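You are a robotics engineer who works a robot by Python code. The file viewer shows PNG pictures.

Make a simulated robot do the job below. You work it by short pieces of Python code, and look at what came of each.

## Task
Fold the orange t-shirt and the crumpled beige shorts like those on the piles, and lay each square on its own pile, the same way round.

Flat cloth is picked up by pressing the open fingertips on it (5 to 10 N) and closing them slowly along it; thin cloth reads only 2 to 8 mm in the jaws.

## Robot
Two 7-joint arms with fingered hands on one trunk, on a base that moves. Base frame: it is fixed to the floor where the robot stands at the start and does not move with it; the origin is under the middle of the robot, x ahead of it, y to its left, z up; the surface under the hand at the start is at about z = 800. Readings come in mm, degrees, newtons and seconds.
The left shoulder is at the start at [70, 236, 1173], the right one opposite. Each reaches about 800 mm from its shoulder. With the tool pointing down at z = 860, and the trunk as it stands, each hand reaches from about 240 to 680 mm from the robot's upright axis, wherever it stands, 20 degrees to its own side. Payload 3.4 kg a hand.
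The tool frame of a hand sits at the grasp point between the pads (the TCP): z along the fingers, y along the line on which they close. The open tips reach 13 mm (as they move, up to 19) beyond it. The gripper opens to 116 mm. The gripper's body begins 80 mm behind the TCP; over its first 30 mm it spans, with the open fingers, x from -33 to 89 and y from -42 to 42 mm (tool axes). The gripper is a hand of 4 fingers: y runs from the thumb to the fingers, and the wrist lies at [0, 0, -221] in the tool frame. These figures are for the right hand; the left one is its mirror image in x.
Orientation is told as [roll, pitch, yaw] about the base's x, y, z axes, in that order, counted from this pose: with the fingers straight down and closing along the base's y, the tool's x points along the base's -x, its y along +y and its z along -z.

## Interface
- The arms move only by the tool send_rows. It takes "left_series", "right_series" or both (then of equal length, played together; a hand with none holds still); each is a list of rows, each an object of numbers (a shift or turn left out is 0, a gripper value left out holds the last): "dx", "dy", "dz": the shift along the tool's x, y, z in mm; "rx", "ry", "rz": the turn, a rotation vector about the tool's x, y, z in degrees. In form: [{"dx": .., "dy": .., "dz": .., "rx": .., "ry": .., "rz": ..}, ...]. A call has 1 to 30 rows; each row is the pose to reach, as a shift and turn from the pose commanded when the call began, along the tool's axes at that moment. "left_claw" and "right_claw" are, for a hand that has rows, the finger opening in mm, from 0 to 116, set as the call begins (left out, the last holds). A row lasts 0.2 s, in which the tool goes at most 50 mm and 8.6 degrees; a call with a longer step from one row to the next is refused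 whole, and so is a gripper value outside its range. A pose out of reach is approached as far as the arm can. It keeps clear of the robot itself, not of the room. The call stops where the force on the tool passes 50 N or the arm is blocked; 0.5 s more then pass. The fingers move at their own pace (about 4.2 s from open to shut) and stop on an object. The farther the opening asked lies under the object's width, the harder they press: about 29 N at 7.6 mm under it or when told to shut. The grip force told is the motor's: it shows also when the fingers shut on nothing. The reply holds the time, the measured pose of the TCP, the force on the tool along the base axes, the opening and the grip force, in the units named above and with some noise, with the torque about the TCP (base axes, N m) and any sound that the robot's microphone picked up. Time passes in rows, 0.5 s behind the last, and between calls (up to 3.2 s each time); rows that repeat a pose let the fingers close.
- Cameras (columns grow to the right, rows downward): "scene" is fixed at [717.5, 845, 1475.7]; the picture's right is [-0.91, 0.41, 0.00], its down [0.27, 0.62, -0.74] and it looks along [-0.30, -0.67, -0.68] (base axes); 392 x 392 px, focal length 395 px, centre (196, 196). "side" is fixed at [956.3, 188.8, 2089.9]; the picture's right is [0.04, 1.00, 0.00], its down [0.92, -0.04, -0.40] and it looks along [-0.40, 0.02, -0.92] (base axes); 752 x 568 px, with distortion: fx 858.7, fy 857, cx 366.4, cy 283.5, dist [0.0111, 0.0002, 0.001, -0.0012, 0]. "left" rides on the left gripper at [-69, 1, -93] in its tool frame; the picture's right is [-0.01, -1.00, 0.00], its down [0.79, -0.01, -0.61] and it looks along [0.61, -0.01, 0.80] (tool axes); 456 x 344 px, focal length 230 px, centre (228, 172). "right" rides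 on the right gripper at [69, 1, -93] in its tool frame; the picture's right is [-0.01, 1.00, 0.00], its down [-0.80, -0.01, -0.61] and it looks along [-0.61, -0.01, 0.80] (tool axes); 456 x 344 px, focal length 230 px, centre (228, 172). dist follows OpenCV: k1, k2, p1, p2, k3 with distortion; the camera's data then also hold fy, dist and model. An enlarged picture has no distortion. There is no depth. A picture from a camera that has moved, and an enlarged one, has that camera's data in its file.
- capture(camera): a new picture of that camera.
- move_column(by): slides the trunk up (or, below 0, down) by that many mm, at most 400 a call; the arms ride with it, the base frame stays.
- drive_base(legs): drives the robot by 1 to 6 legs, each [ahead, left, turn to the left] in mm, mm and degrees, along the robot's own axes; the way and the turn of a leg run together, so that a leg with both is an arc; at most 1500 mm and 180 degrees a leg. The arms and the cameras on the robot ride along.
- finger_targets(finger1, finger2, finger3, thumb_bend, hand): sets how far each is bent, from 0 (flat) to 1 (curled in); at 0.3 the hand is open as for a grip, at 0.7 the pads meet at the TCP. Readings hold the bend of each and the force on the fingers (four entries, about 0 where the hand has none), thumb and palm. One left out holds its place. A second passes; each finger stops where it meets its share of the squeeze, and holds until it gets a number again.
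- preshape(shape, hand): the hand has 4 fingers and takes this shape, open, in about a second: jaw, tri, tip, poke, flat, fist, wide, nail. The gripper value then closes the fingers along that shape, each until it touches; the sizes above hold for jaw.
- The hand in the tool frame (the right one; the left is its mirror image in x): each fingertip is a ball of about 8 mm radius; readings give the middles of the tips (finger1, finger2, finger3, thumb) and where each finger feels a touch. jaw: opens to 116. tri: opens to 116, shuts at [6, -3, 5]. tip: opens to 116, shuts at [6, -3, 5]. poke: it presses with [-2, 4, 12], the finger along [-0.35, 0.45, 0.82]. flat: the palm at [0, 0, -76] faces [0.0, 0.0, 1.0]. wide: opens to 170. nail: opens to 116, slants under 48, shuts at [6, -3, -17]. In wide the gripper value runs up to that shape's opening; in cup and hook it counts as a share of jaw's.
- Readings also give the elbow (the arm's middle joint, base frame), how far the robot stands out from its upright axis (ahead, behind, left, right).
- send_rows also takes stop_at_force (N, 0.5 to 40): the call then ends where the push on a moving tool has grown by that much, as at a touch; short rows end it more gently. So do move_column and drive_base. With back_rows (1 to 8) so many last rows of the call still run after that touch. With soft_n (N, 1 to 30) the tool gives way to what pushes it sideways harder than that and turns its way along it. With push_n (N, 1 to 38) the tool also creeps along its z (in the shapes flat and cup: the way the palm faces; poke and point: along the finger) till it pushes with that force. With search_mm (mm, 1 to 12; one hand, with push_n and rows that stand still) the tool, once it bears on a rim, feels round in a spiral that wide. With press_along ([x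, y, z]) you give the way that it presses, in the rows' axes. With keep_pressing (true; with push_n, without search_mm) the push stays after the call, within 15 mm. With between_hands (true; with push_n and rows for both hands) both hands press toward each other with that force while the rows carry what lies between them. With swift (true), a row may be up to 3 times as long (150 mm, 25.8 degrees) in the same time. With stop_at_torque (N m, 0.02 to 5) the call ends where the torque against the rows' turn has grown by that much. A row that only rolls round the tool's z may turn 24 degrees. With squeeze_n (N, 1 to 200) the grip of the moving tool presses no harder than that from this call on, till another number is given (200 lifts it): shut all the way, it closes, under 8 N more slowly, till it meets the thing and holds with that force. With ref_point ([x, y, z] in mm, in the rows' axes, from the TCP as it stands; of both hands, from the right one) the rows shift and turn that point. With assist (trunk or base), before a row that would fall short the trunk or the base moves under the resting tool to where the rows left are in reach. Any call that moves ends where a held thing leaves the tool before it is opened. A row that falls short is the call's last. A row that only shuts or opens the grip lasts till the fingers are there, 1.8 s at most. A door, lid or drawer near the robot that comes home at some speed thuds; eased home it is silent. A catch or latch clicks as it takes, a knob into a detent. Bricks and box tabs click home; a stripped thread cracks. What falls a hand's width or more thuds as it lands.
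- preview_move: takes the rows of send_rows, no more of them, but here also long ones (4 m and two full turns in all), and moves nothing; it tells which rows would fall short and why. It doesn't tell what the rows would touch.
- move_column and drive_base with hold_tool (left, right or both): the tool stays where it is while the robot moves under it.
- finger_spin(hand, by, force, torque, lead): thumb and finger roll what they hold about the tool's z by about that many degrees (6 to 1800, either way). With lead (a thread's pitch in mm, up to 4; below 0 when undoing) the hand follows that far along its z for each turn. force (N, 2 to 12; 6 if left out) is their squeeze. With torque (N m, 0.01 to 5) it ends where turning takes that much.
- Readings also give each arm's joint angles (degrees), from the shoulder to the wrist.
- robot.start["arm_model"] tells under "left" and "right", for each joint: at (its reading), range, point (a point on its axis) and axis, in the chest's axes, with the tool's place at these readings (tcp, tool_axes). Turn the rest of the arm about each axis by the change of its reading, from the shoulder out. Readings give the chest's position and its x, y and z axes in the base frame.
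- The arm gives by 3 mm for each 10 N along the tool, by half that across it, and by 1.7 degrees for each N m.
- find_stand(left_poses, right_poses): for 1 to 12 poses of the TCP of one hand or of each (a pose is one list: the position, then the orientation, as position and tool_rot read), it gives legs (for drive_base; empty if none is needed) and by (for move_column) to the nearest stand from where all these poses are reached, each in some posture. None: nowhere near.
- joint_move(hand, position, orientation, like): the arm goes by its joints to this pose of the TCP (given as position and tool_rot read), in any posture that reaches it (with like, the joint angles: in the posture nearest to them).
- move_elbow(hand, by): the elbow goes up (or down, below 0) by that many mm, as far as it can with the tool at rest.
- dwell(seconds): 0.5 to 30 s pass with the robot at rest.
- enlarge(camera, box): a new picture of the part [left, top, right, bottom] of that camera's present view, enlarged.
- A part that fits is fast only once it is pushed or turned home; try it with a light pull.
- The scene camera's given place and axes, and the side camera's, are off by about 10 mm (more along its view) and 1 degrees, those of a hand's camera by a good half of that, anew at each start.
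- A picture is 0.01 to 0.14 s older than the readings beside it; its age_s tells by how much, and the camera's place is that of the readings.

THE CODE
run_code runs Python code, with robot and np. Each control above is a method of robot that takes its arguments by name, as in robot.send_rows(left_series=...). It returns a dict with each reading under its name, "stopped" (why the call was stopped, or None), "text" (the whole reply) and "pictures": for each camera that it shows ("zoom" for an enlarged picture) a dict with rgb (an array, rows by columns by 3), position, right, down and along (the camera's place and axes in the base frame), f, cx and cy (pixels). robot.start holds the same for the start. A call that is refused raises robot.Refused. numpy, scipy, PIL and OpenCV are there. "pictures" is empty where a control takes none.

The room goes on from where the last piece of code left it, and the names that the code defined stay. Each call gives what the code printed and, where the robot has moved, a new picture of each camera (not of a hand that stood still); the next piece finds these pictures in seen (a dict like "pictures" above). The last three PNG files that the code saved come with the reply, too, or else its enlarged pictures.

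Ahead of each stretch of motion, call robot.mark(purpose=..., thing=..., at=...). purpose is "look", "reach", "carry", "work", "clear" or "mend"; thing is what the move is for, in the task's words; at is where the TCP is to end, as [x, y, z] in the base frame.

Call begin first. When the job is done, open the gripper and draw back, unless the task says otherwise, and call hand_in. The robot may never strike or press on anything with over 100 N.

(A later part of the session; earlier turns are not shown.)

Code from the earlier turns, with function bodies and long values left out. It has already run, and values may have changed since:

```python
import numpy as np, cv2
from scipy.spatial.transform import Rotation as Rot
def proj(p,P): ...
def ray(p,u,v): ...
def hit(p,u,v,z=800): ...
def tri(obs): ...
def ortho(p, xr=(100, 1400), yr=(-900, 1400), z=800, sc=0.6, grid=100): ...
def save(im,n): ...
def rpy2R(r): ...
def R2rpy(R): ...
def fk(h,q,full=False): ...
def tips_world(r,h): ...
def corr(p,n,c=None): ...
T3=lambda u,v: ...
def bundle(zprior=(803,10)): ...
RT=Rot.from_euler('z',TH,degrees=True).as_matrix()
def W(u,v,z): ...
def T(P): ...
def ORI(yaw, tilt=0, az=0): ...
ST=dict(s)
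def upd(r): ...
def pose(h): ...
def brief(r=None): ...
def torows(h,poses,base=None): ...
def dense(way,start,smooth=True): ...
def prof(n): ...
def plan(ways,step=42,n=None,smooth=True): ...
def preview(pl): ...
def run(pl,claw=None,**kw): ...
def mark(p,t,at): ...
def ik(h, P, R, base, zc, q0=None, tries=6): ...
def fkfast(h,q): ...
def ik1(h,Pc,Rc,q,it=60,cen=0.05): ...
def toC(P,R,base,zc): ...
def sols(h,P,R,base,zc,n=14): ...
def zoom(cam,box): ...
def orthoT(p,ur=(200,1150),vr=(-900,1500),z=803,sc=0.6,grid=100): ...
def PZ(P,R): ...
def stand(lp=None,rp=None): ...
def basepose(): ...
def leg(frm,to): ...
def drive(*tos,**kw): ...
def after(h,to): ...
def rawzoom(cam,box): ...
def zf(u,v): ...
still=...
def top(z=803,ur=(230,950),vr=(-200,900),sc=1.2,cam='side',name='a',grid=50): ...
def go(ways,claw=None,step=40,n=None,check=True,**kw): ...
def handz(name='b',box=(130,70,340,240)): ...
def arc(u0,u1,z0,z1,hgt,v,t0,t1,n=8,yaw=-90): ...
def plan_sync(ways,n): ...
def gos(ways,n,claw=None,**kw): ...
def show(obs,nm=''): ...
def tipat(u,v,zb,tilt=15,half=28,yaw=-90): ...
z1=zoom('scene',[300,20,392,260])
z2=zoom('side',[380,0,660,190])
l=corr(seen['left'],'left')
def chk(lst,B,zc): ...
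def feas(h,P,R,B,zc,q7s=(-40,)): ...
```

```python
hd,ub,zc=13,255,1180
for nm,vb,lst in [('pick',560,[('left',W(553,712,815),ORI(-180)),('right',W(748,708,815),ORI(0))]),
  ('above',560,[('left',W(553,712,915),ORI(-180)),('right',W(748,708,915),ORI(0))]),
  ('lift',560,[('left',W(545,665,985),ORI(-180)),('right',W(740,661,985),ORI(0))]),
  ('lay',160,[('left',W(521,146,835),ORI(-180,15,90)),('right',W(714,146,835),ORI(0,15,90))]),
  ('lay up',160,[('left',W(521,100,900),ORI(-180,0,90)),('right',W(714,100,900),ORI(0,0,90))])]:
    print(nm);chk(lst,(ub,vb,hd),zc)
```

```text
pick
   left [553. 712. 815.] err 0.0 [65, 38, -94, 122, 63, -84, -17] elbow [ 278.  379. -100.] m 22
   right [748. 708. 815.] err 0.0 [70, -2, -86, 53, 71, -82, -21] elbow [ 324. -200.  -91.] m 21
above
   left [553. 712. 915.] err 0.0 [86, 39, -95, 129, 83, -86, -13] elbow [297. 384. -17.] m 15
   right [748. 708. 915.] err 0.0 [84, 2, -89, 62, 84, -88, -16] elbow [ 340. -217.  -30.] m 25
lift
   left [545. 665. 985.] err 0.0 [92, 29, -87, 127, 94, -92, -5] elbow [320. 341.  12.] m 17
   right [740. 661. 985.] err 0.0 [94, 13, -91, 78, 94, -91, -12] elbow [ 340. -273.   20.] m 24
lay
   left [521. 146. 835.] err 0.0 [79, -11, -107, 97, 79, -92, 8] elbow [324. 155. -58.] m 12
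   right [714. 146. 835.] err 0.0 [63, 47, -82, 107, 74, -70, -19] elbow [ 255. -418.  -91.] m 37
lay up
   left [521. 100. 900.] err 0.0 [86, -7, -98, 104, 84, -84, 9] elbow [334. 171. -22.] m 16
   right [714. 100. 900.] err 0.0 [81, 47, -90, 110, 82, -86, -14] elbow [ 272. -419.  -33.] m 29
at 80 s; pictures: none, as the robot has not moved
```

```python
def rel2now(P,R,B):
    f=basepose();Pc,Rc=toC(P,R,B,0);Rb=RT@Rot.from_euler('z',f[2],degrees=True).as_matrix()
    return Rb@Pc+W(f[0],f[1],0),Rb@Rc
B1=(255,560,13)
mark('reach','orange t-shirt',W(553,712,900))
r=go({'left':[rel2now(W(553,712,980),ORI(-180),B1)],'right':[rel2now(W(748,708,980),ORI(0),B1)]},claw={'left':32,'right':32})
if r:
    r=drive(B1);brief()
    r=upd(robot.move_column(by=-84));brief()
    def hands(ur,vr,z=806,sc=2.5,name='b'):
        ims=[orthoT(corr(robot.capture(camera=c)['pictures'][c],c),ur,vr,z,sc,50) for c in('left','right')];save(np.hstack(ims),name)
    hands((480,850),(580,850));sd=top()
```

```text
left uvz [484.1 501.4 981.4] rot [0.1, -0.2, 177.8] F [0.6, 0.3, -0.6] w 32.2 g 0.0 q [86, 39, -98, 130, 80, -84, -12]
right uvz [673.7 455.1 978.6] rot [-0.4, 0.0, -1.7] F [0.1, -0.4, -0.2] w 31.4 g 0.1 q [89, 1, -101, 63, 94, -80, -15]
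t 83.9 stopped None base [160.4 417.3] 0.4 chest z 1263.6
left uvz [551.5 713.5 981.3] rot [0.1, -0.1, -169.2] F [-0.4, 0.1, -0.1] w 32.2 g 0.1 q [86, 39, -98, 130, 80, -84, -12]
right uvz [747.  710.7 979. ] rot [-0.4, -0.1, 11.2] F [-0.1, -0.1, 0.1] w 31.4 g 0.0 q [89, 1, -101, 63, 94, -80, -15]
t 86.1 stopped None base [256.3 556.7] 13.2 chest z 1263.6
left uvz [551.2 714.1 897.4] rot [0.1, -0.2, -169.1] F [-0.3, 0.5, 0.2] w 32.2 g 0.0 q [86, 39, -98, 130, 80, -84, -12]
right uvz [746.9 711.3 895.5] rot [-0.4, -0.1, 11.2] F [-0.1, -0.1, -0.2] w 31.4 g 0.0 q [89, 1, -101, 63, 94, -80, -15]
t 87.7 stopped None base [256.4 556.7] 13.2 chest z 1178.8
at 88 s; pictures: scene, right, left, side, b.png, a.png
```

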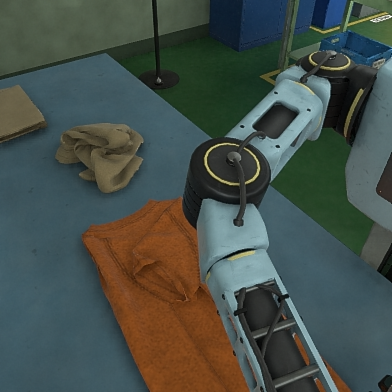

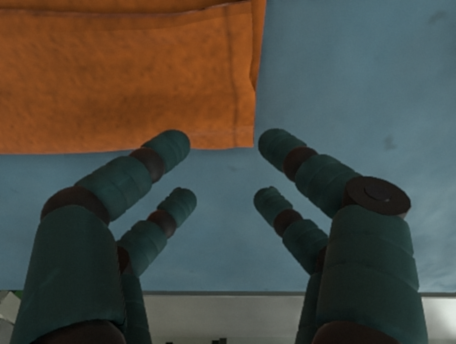

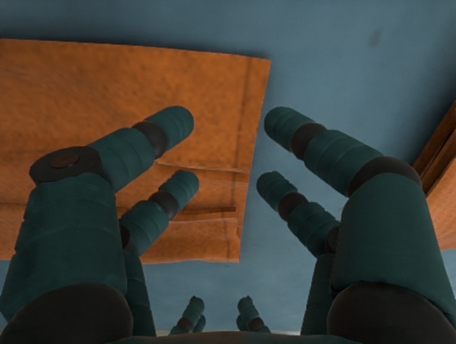

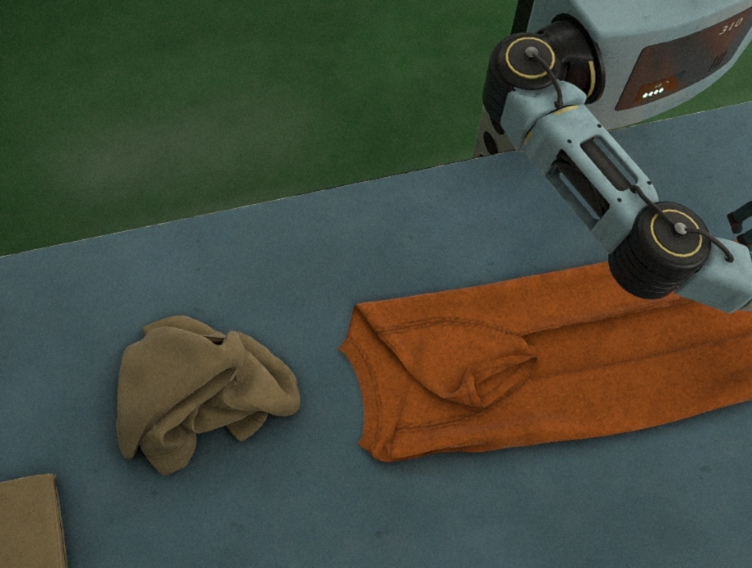

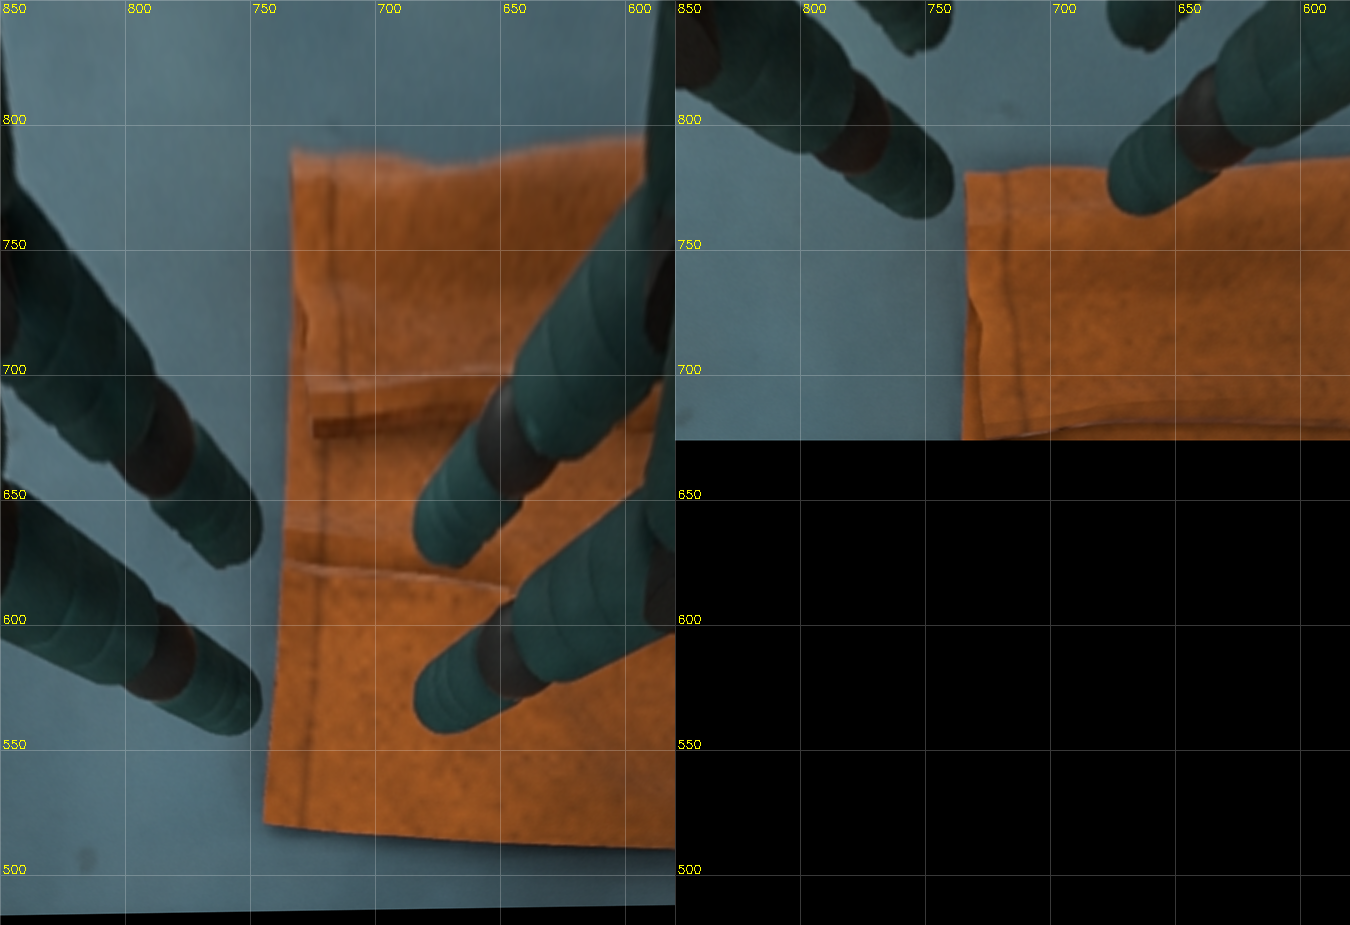

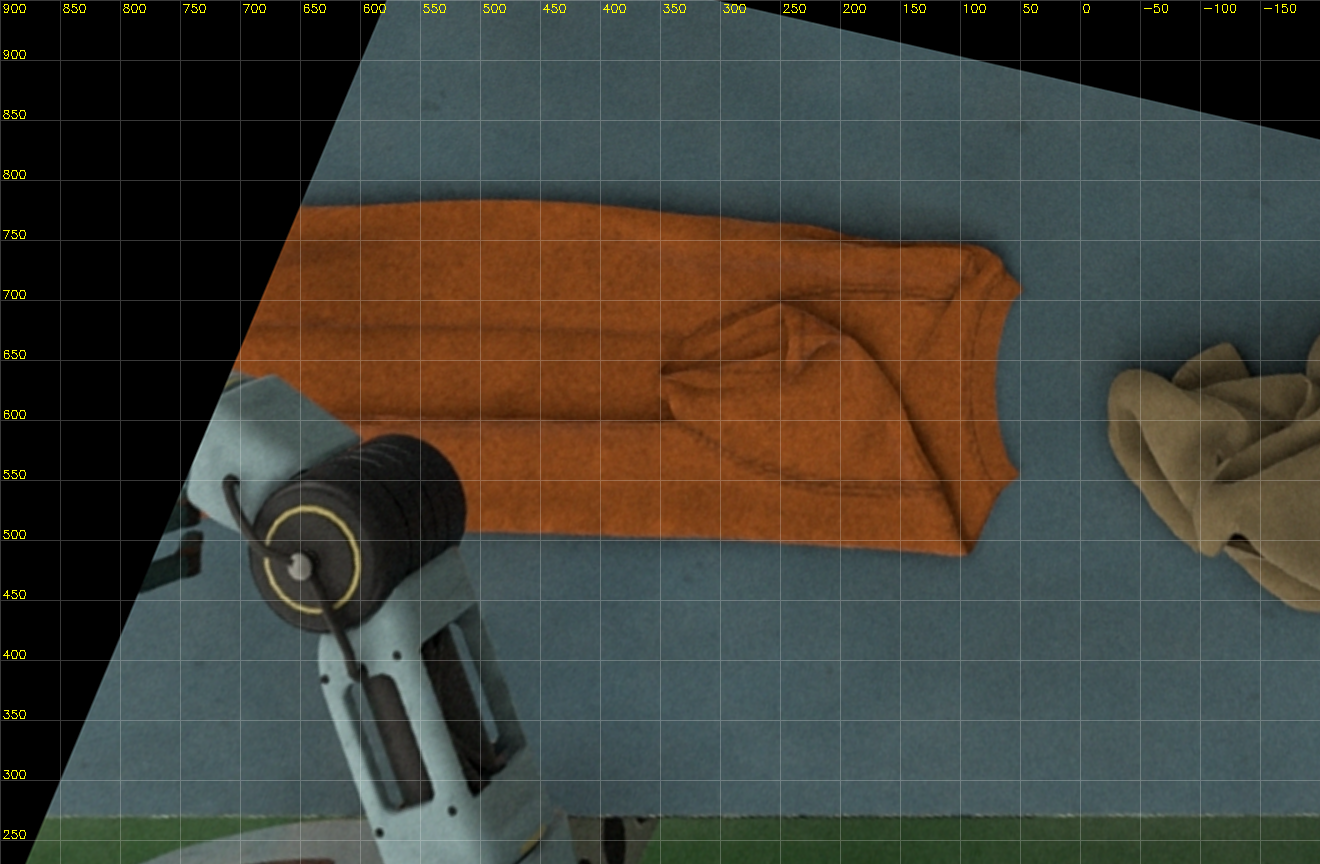

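```python
mark('reach','orange t-shirt',W(554,712,816))
r=go({'left':[(W(554,712,824),ORI(-180))],'right':[(W(746,703,824),ORI(0))]},step=28)
def pinch(hs,n1=6,n2=6,f=7):
    r=still(hs,n1,push_n=f)
    k=0
    while min(ST[h+'_force'][2] for h in hs)<f*0.55 and k<3:
        r=still(hs,3,push_n=f);k+=1
    print('pressed',[(T(ST[h+'_position']).round(1).tolist(),ST[h+'_force']) for h in hs])
    r=still(hs,n2,claw=0,push_n=f);brief();print([ST[h+'_fingertips'] for h in hs]);return r
mark('work','orange t-shirt',W(554,712,816))
pinch(['left','right'])
handz();sd=top()
```

```text
left uvz [554.6 712.6 823.7] rot [0.1, -0.2, -169.2] F [-0.2, -0.1, -0.1] w 32.2 g 0.1 q [78, 37, -105, 124, 69, -78, -13]
right uvz [745.1 702.7 823.5] rot [-0.1, -0.2, 10.7] F [-0.1, 0.2, 0.1] w 31.4 g 0.0 q [82, 1, -104, 61, 89, -74, -15]
t 89.7 stopped None base [256.4 556.7] 13.2 chest z 1178.8
pressed [([554.3, 712.0, 818.3], [0.0, 0.2, 6.4]), ([745.8, 702.5, 818.3], [-0.1, 0.4, 6.2])]
left uvz [554.2 711.7 818.5] rot [0.2, -0.1, -169.2] F [0.2, -0.8, 6.3] w 4.6 g 29.6 q [77, 37, -105, 123, 68, -77, -13]
right uvz [745.5 702.  818.5] rot [0.0, -0.2, 10.6] F [-0.5, -0.2, 6.7] w 0.0 g 29.3 q [81, 0, -104, 60, 89, -73, -16]
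t 94.5 stopped None base [256.4 556.7] 13.2 chest z 1178.8
[[[-19.3, 6.8, 5.1], [19.0, 4.2, 4.8], [18.7, -13.5, 4.0], [-19.5, -9.7, 3.8]], [[19.1, 11.1, 4.6], [-18.9, 4.3, 5.9], [-18.7, -10.9, 3.0], [18.9, -4.8, 5.5]]]
at 95 s; pictures: scene, right, left, side, b.png, a.png
```

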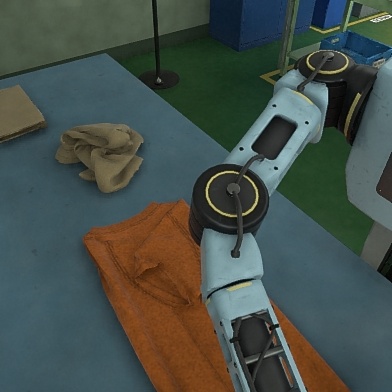

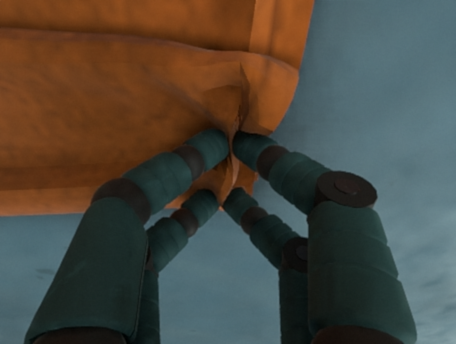

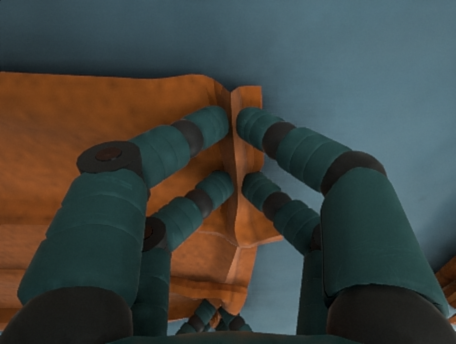

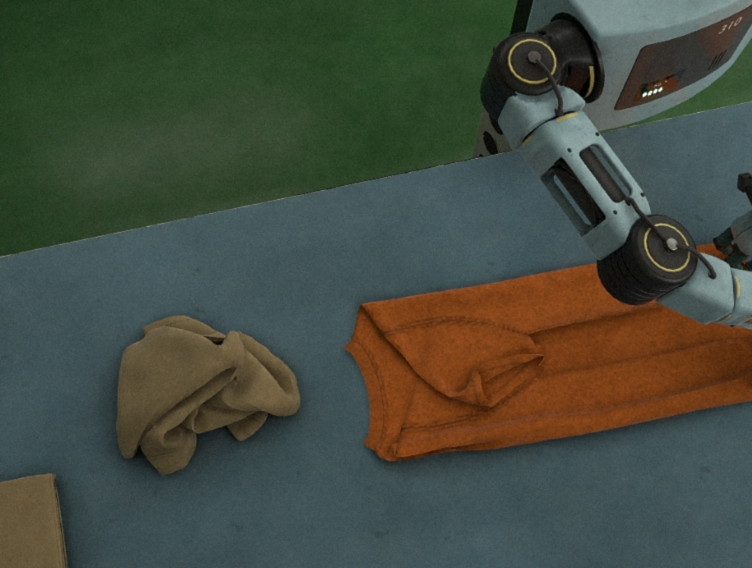

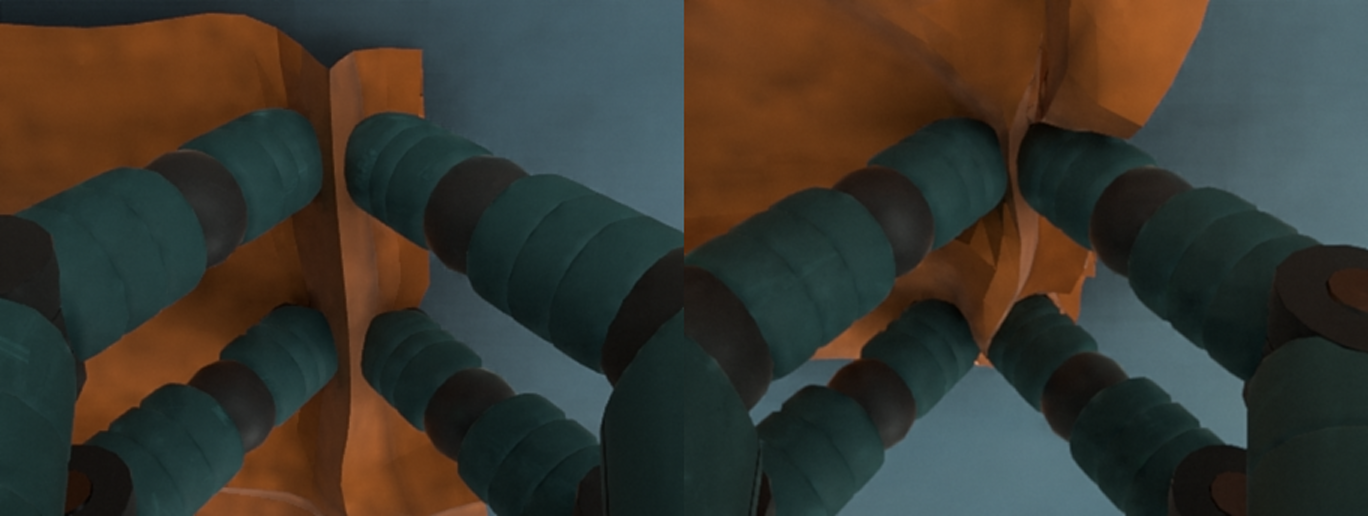

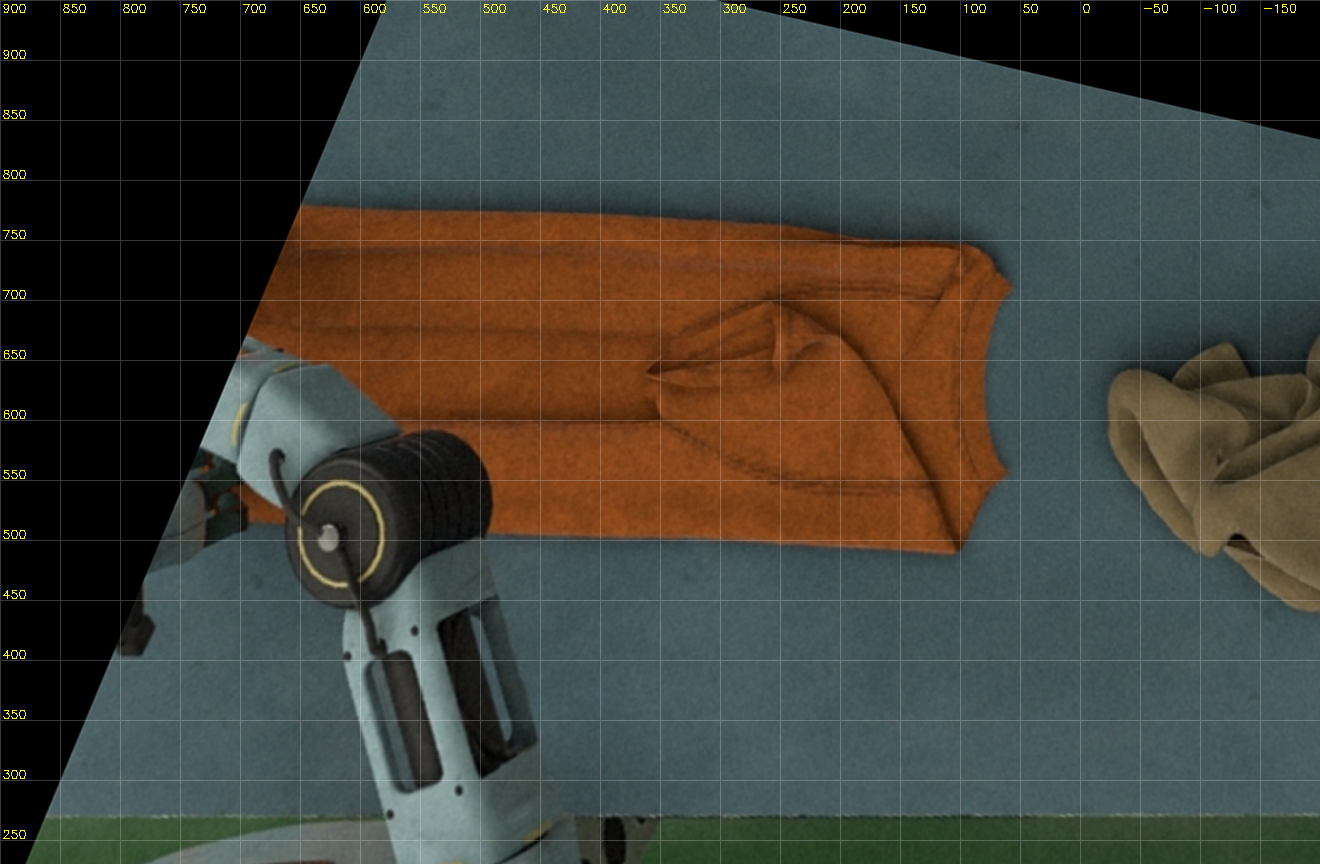

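```python
brief()
mark('work','orange t-shirt',W(548,650,975))
r=go({'left':[(W(553,702,865),ORI(-180)),(W(548,650,975),ORI(-180))],'right':[(W(745,693,865),ORI(0)),(W(742,642,975),ORI(0))]},step=24)
handz(box=(60,20,400,280));sd=top()
```

```text
left uvz [554.2 711.7 818.5] rot [0.2, -0.1, -169.2] F [0.2, -0.8, 6.3] w 4.6 g 29.6 q [77, 37, -105, 123, 68, -77, -13]
right uvz [745.5 702.  818.5] rot [0.0, -0.2, 10.6] F [-0.5, -0.2, 6.7] w 0.0 g 29.3 q [81, 0, -104, 60, 89, -73, -16]
t 94.5 stopped None base [256.4 556.7] 13.2 chest z 1178.8
left uvz [546.6 649.6 971.7] rot [-0.2, 0.2, -169.6] F [-0.1, 0.2, -0.8] w 4.6 g 28.8 q [90, 25, -87, 126, 91, -93, -2]
right uvz [742.9 641.5 971.7] rot [0.2, 0.3, 10.7] F [0.0, 0.1, -0.3] w 0.0 g 29.1 q [96, 18, -95, 84, 96, -87, -11]
t 97.6 stopped None base [256.4 556.7] 13.2 chest z 1181.7
at 98 s; pictures: scene, right, left, side, b.png, a.png
```

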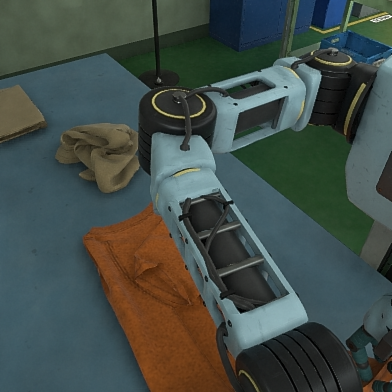

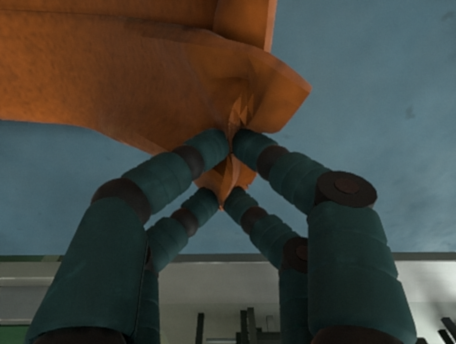

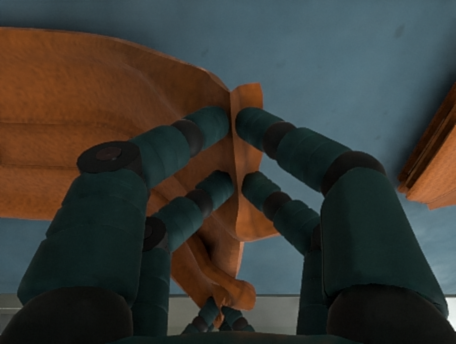

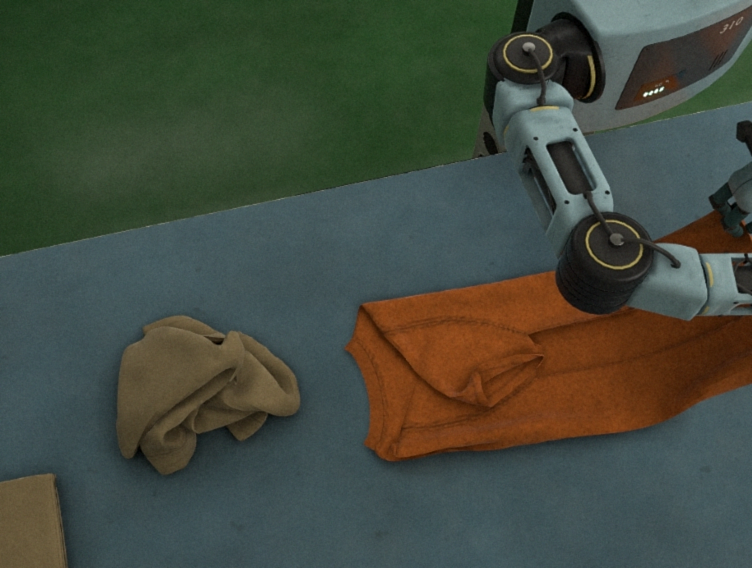

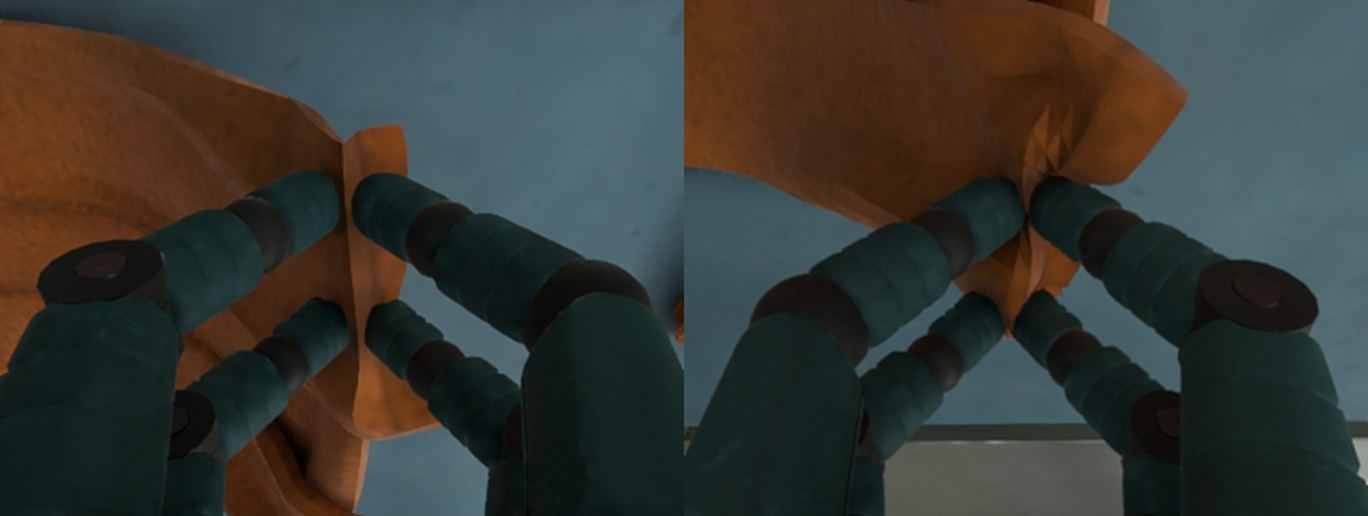

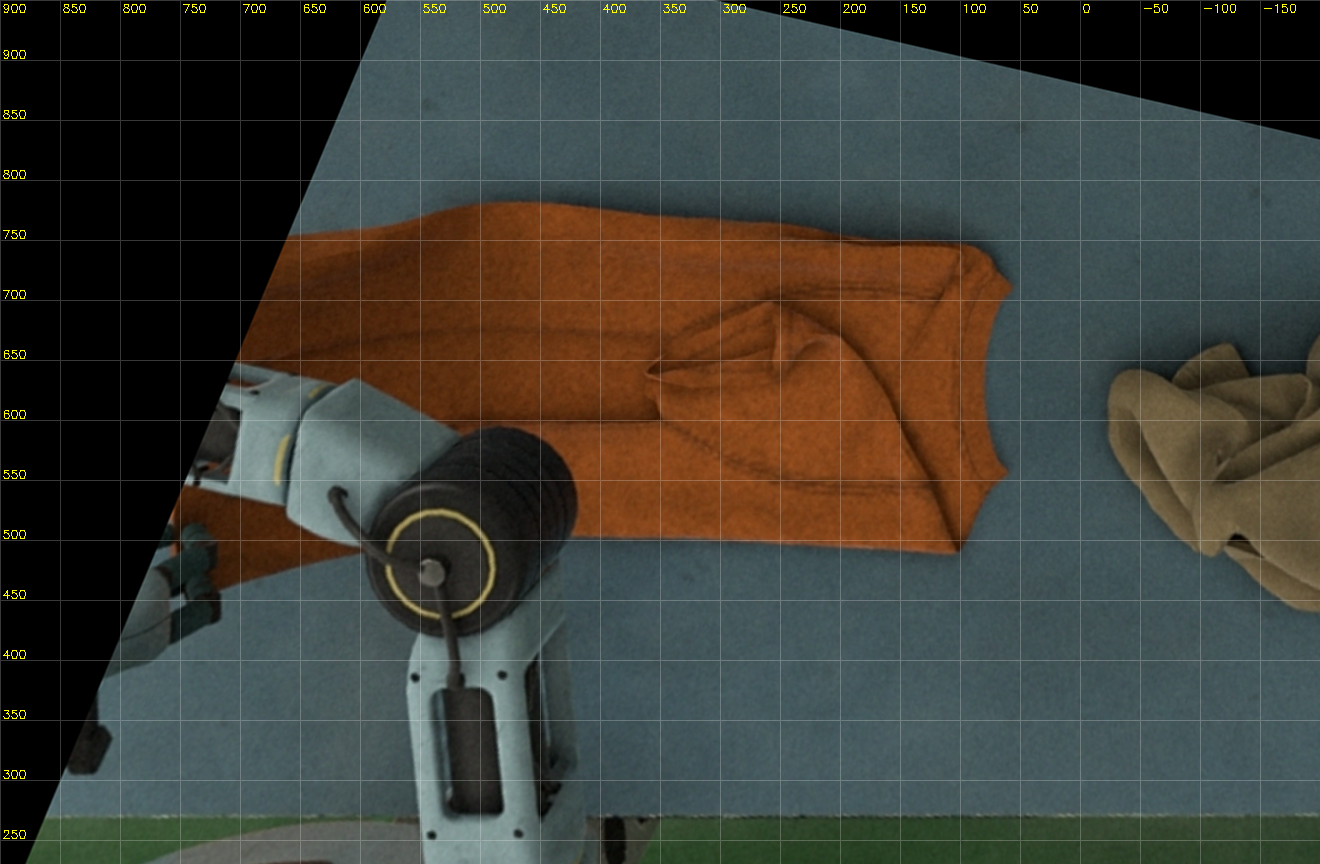

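```python
B2=(247,180,13)
mark('work','orange t-shirt',after('left',B2))
r=drive(B2);brief()
mark('work','orange t-shirt',W(524,152,836))
r=go({'left':[(W(530,205,900),ORI(-180,4,90)),(W(524,152,838),ORI(-180,10,90))],'right':[(W(724,207,900),ORI(0,4,90)),(W(718,156,838),ORI(0,10,90))]},step=22)
handz(box=(60,20,400,280));sd=top()
z1=zoom('scene',[60,170,300,392]);save(cv2.resize(z1['rgb'],None,fx=2.5,fy=2.5),'c')
```

```text
left uvz [537.  272.6 971.4] rot [-0.3, 0.2, -169.9] F [0.0, 0.3, -0.7] w 4.6 g 29.0 q [90, 25, -87, 126, 91, -93, -2]
right uvz [732.8 263.9 972.1] rot [0.2, 0.3, 10.4] F [-0.3, 0.4, -0.3] w 0.0 g 29.0 q [96, 18, -95, 84, 96, -87, -11]
t 100.4 stopped None base [246.9 184.3] 12.9 chest z 1181.7
left uvz [524.6 152.2 838.9] rot [-9.8, -0.1, -169.2] F [-0.7, 0.9, 0.4] w 4.6 g 28.4 q [78, -10, -104, 97, 77, -90, 7]
right uvz [717.9 156.8 838. ] rot [9.8, 0.1, 10.9] F [0.0, 0.1, 0.9] w 0.0 g 29.2 q [82, 45, -102, 105, 82, -65, -16]
t 103.7 stopped None base [246.9 184.2] 12.9 chest z 1182.4
at 104 s; pictures: scene, right, left, side, b.png, a.png, c.png
```

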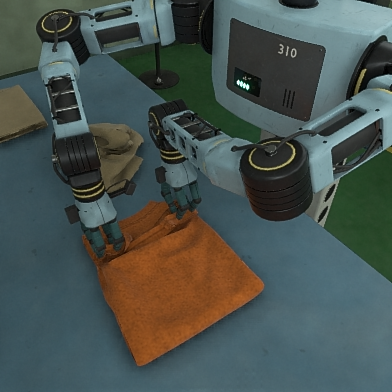

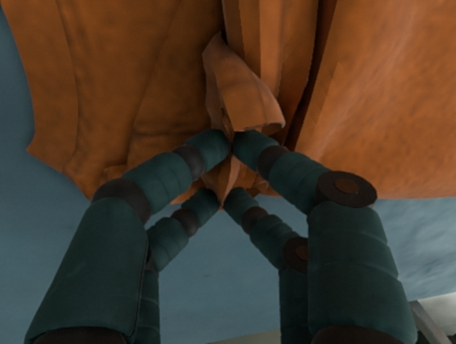

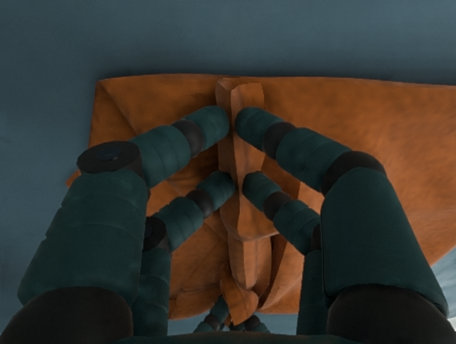

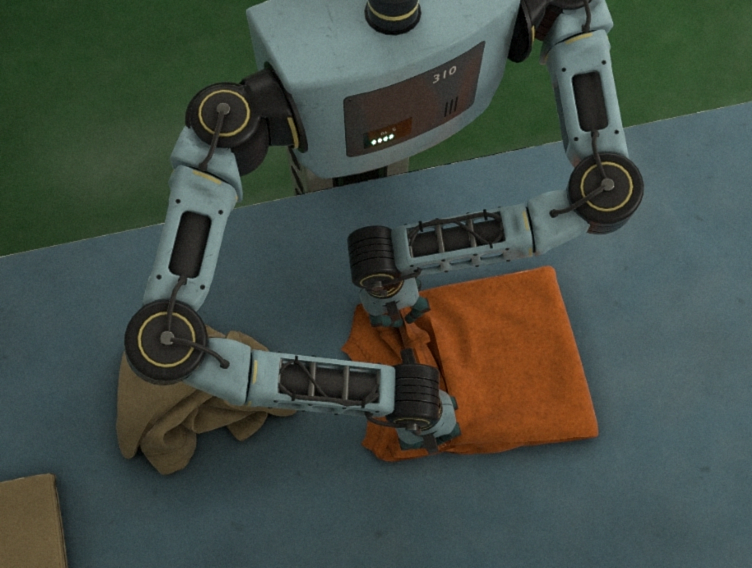

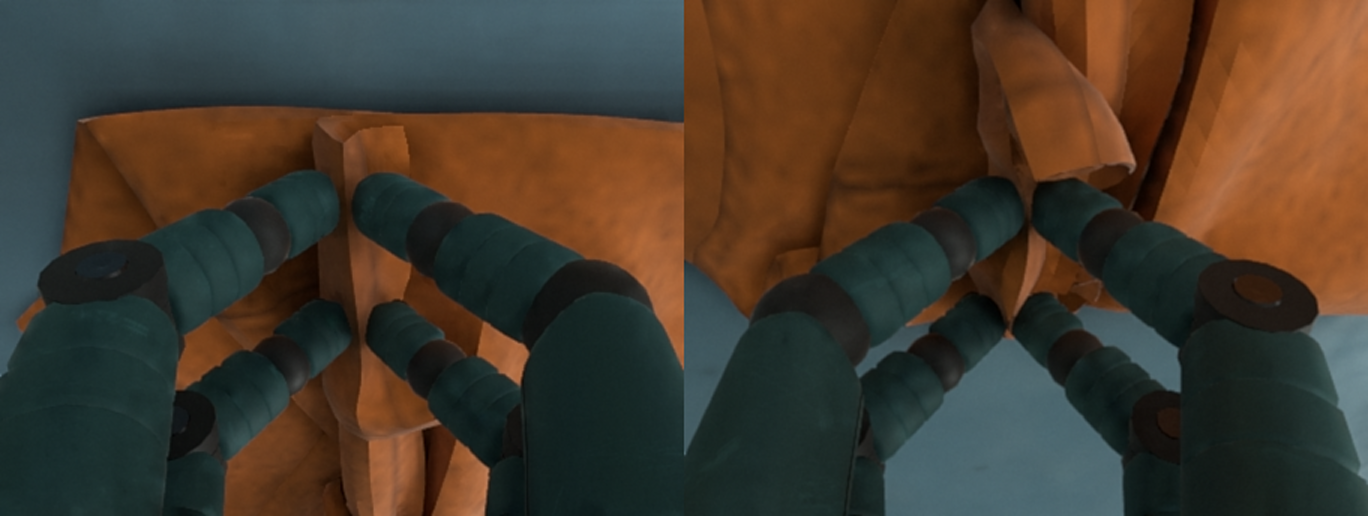

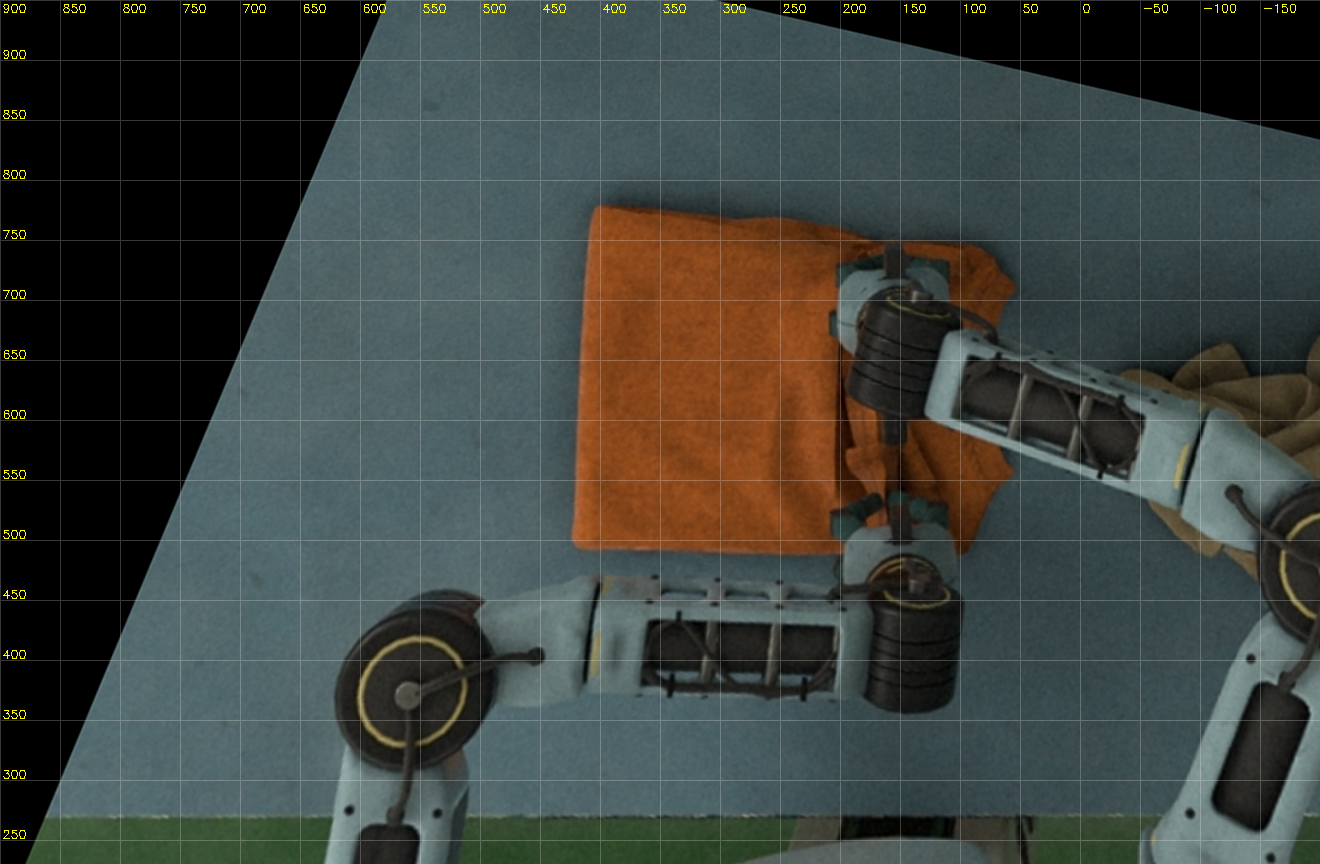

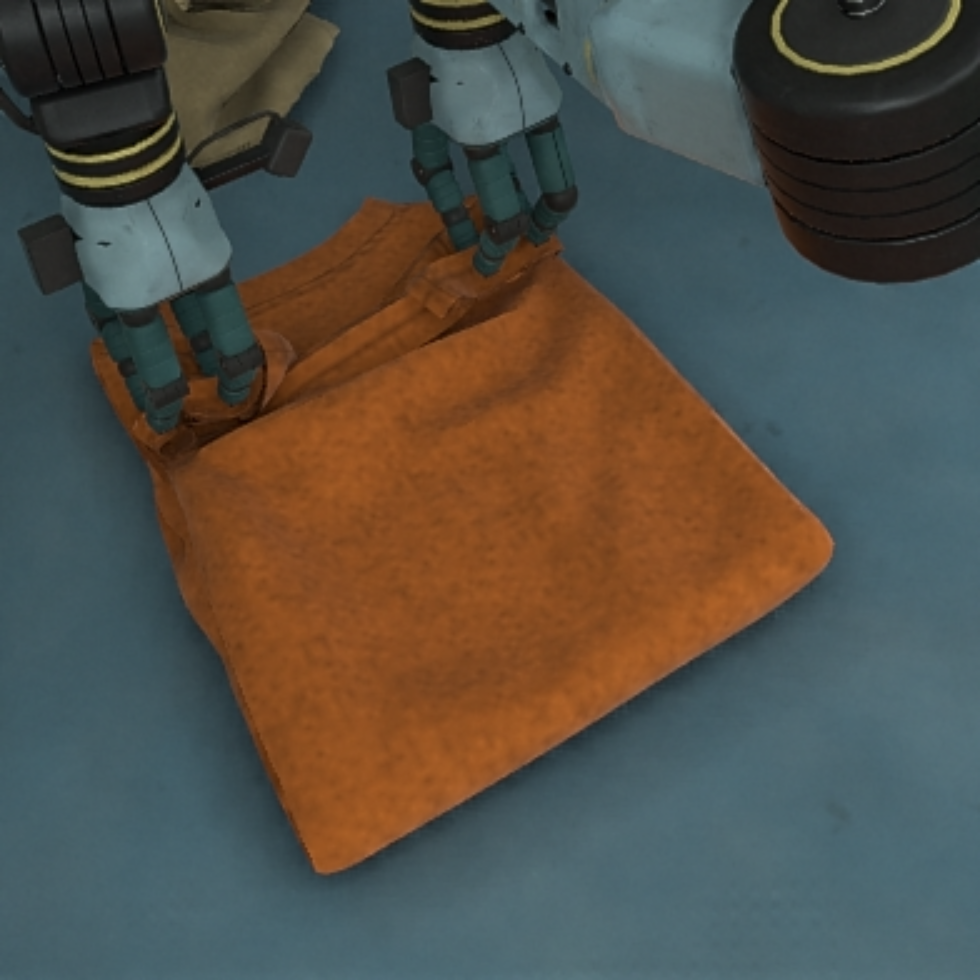

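```python
mark('work','orange t-shirt',W(523,133,838))
r=go({'left':[(W(523,133,838),ORI(-180,4,90))],'right':[(W(718,136,838),ORI(0,4,90))]},n=3)
if r:
  mark('clear','orange t-shirt',W(523,85,900))
  def wy(u,y): return [(W(u,134,840),ORI(y,0,-90)),(W(u,136,841),ORI(y,6,-90)),(W(u,134,842),ORI(y,13,-90)),(W(u,112,845),ORI(y,15,-90)),(W(u,88,849),ORI(y,15,-90)),(W(u,68,852),ORI(y,15,-90)),(W(u,75,910),ORI(y,10,-90))]
  r=gos({'left':wy(523,-180),'right':wy(718,0)},18,claw={'left':44,'right':44})
handz(box=(60,20,400,280));sd=top()
z1=zoom('scene',[60,170,300,392]);save(cv2.resize(z1['rgb'],None,fx=2.5,fy=2.5),'c')
```

```text
left uvz [522.5 133.8 838.2] rot [-4.3, 0.1, -169.3] F [-0.2, 0.9, 0.7] w 4.7 g 29.0 q [76, -9, -103, 99, 75, -86, 7]
right uvz [718.  136.8 837.7] rot [4.5, 0.0, 10.6] F [-0.5, 0.8, 1.0] w 0.0 g 28.8 q [83, 45, -103, 105, 81, -69, -15]
t 105.3 stopped None base [246.9 184.2] 12.9 chest z 1182.4
left uvz [522.8  74.6 909.4] rot [10.1, 0.0, -169.3] F [-0.4, 0.3, -0.6] w 43.1 g 0.1 q [78, -8, -93, 102, 77, -81, 8]
right uvz [718.   74.4 910.5] rot [-10.1, -0.2, 10.7] F [-0.1, -0.3, -0.8] w 44.2 g 0.0 q [95, 47, -105, 110, 87, -88, -15]
t 109.5 stopped None base [246.9 184.2] 12.9 chest z 1181.8
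at 110 s; pictures: scene, right, left, side, b.png, a.png, c.png
```

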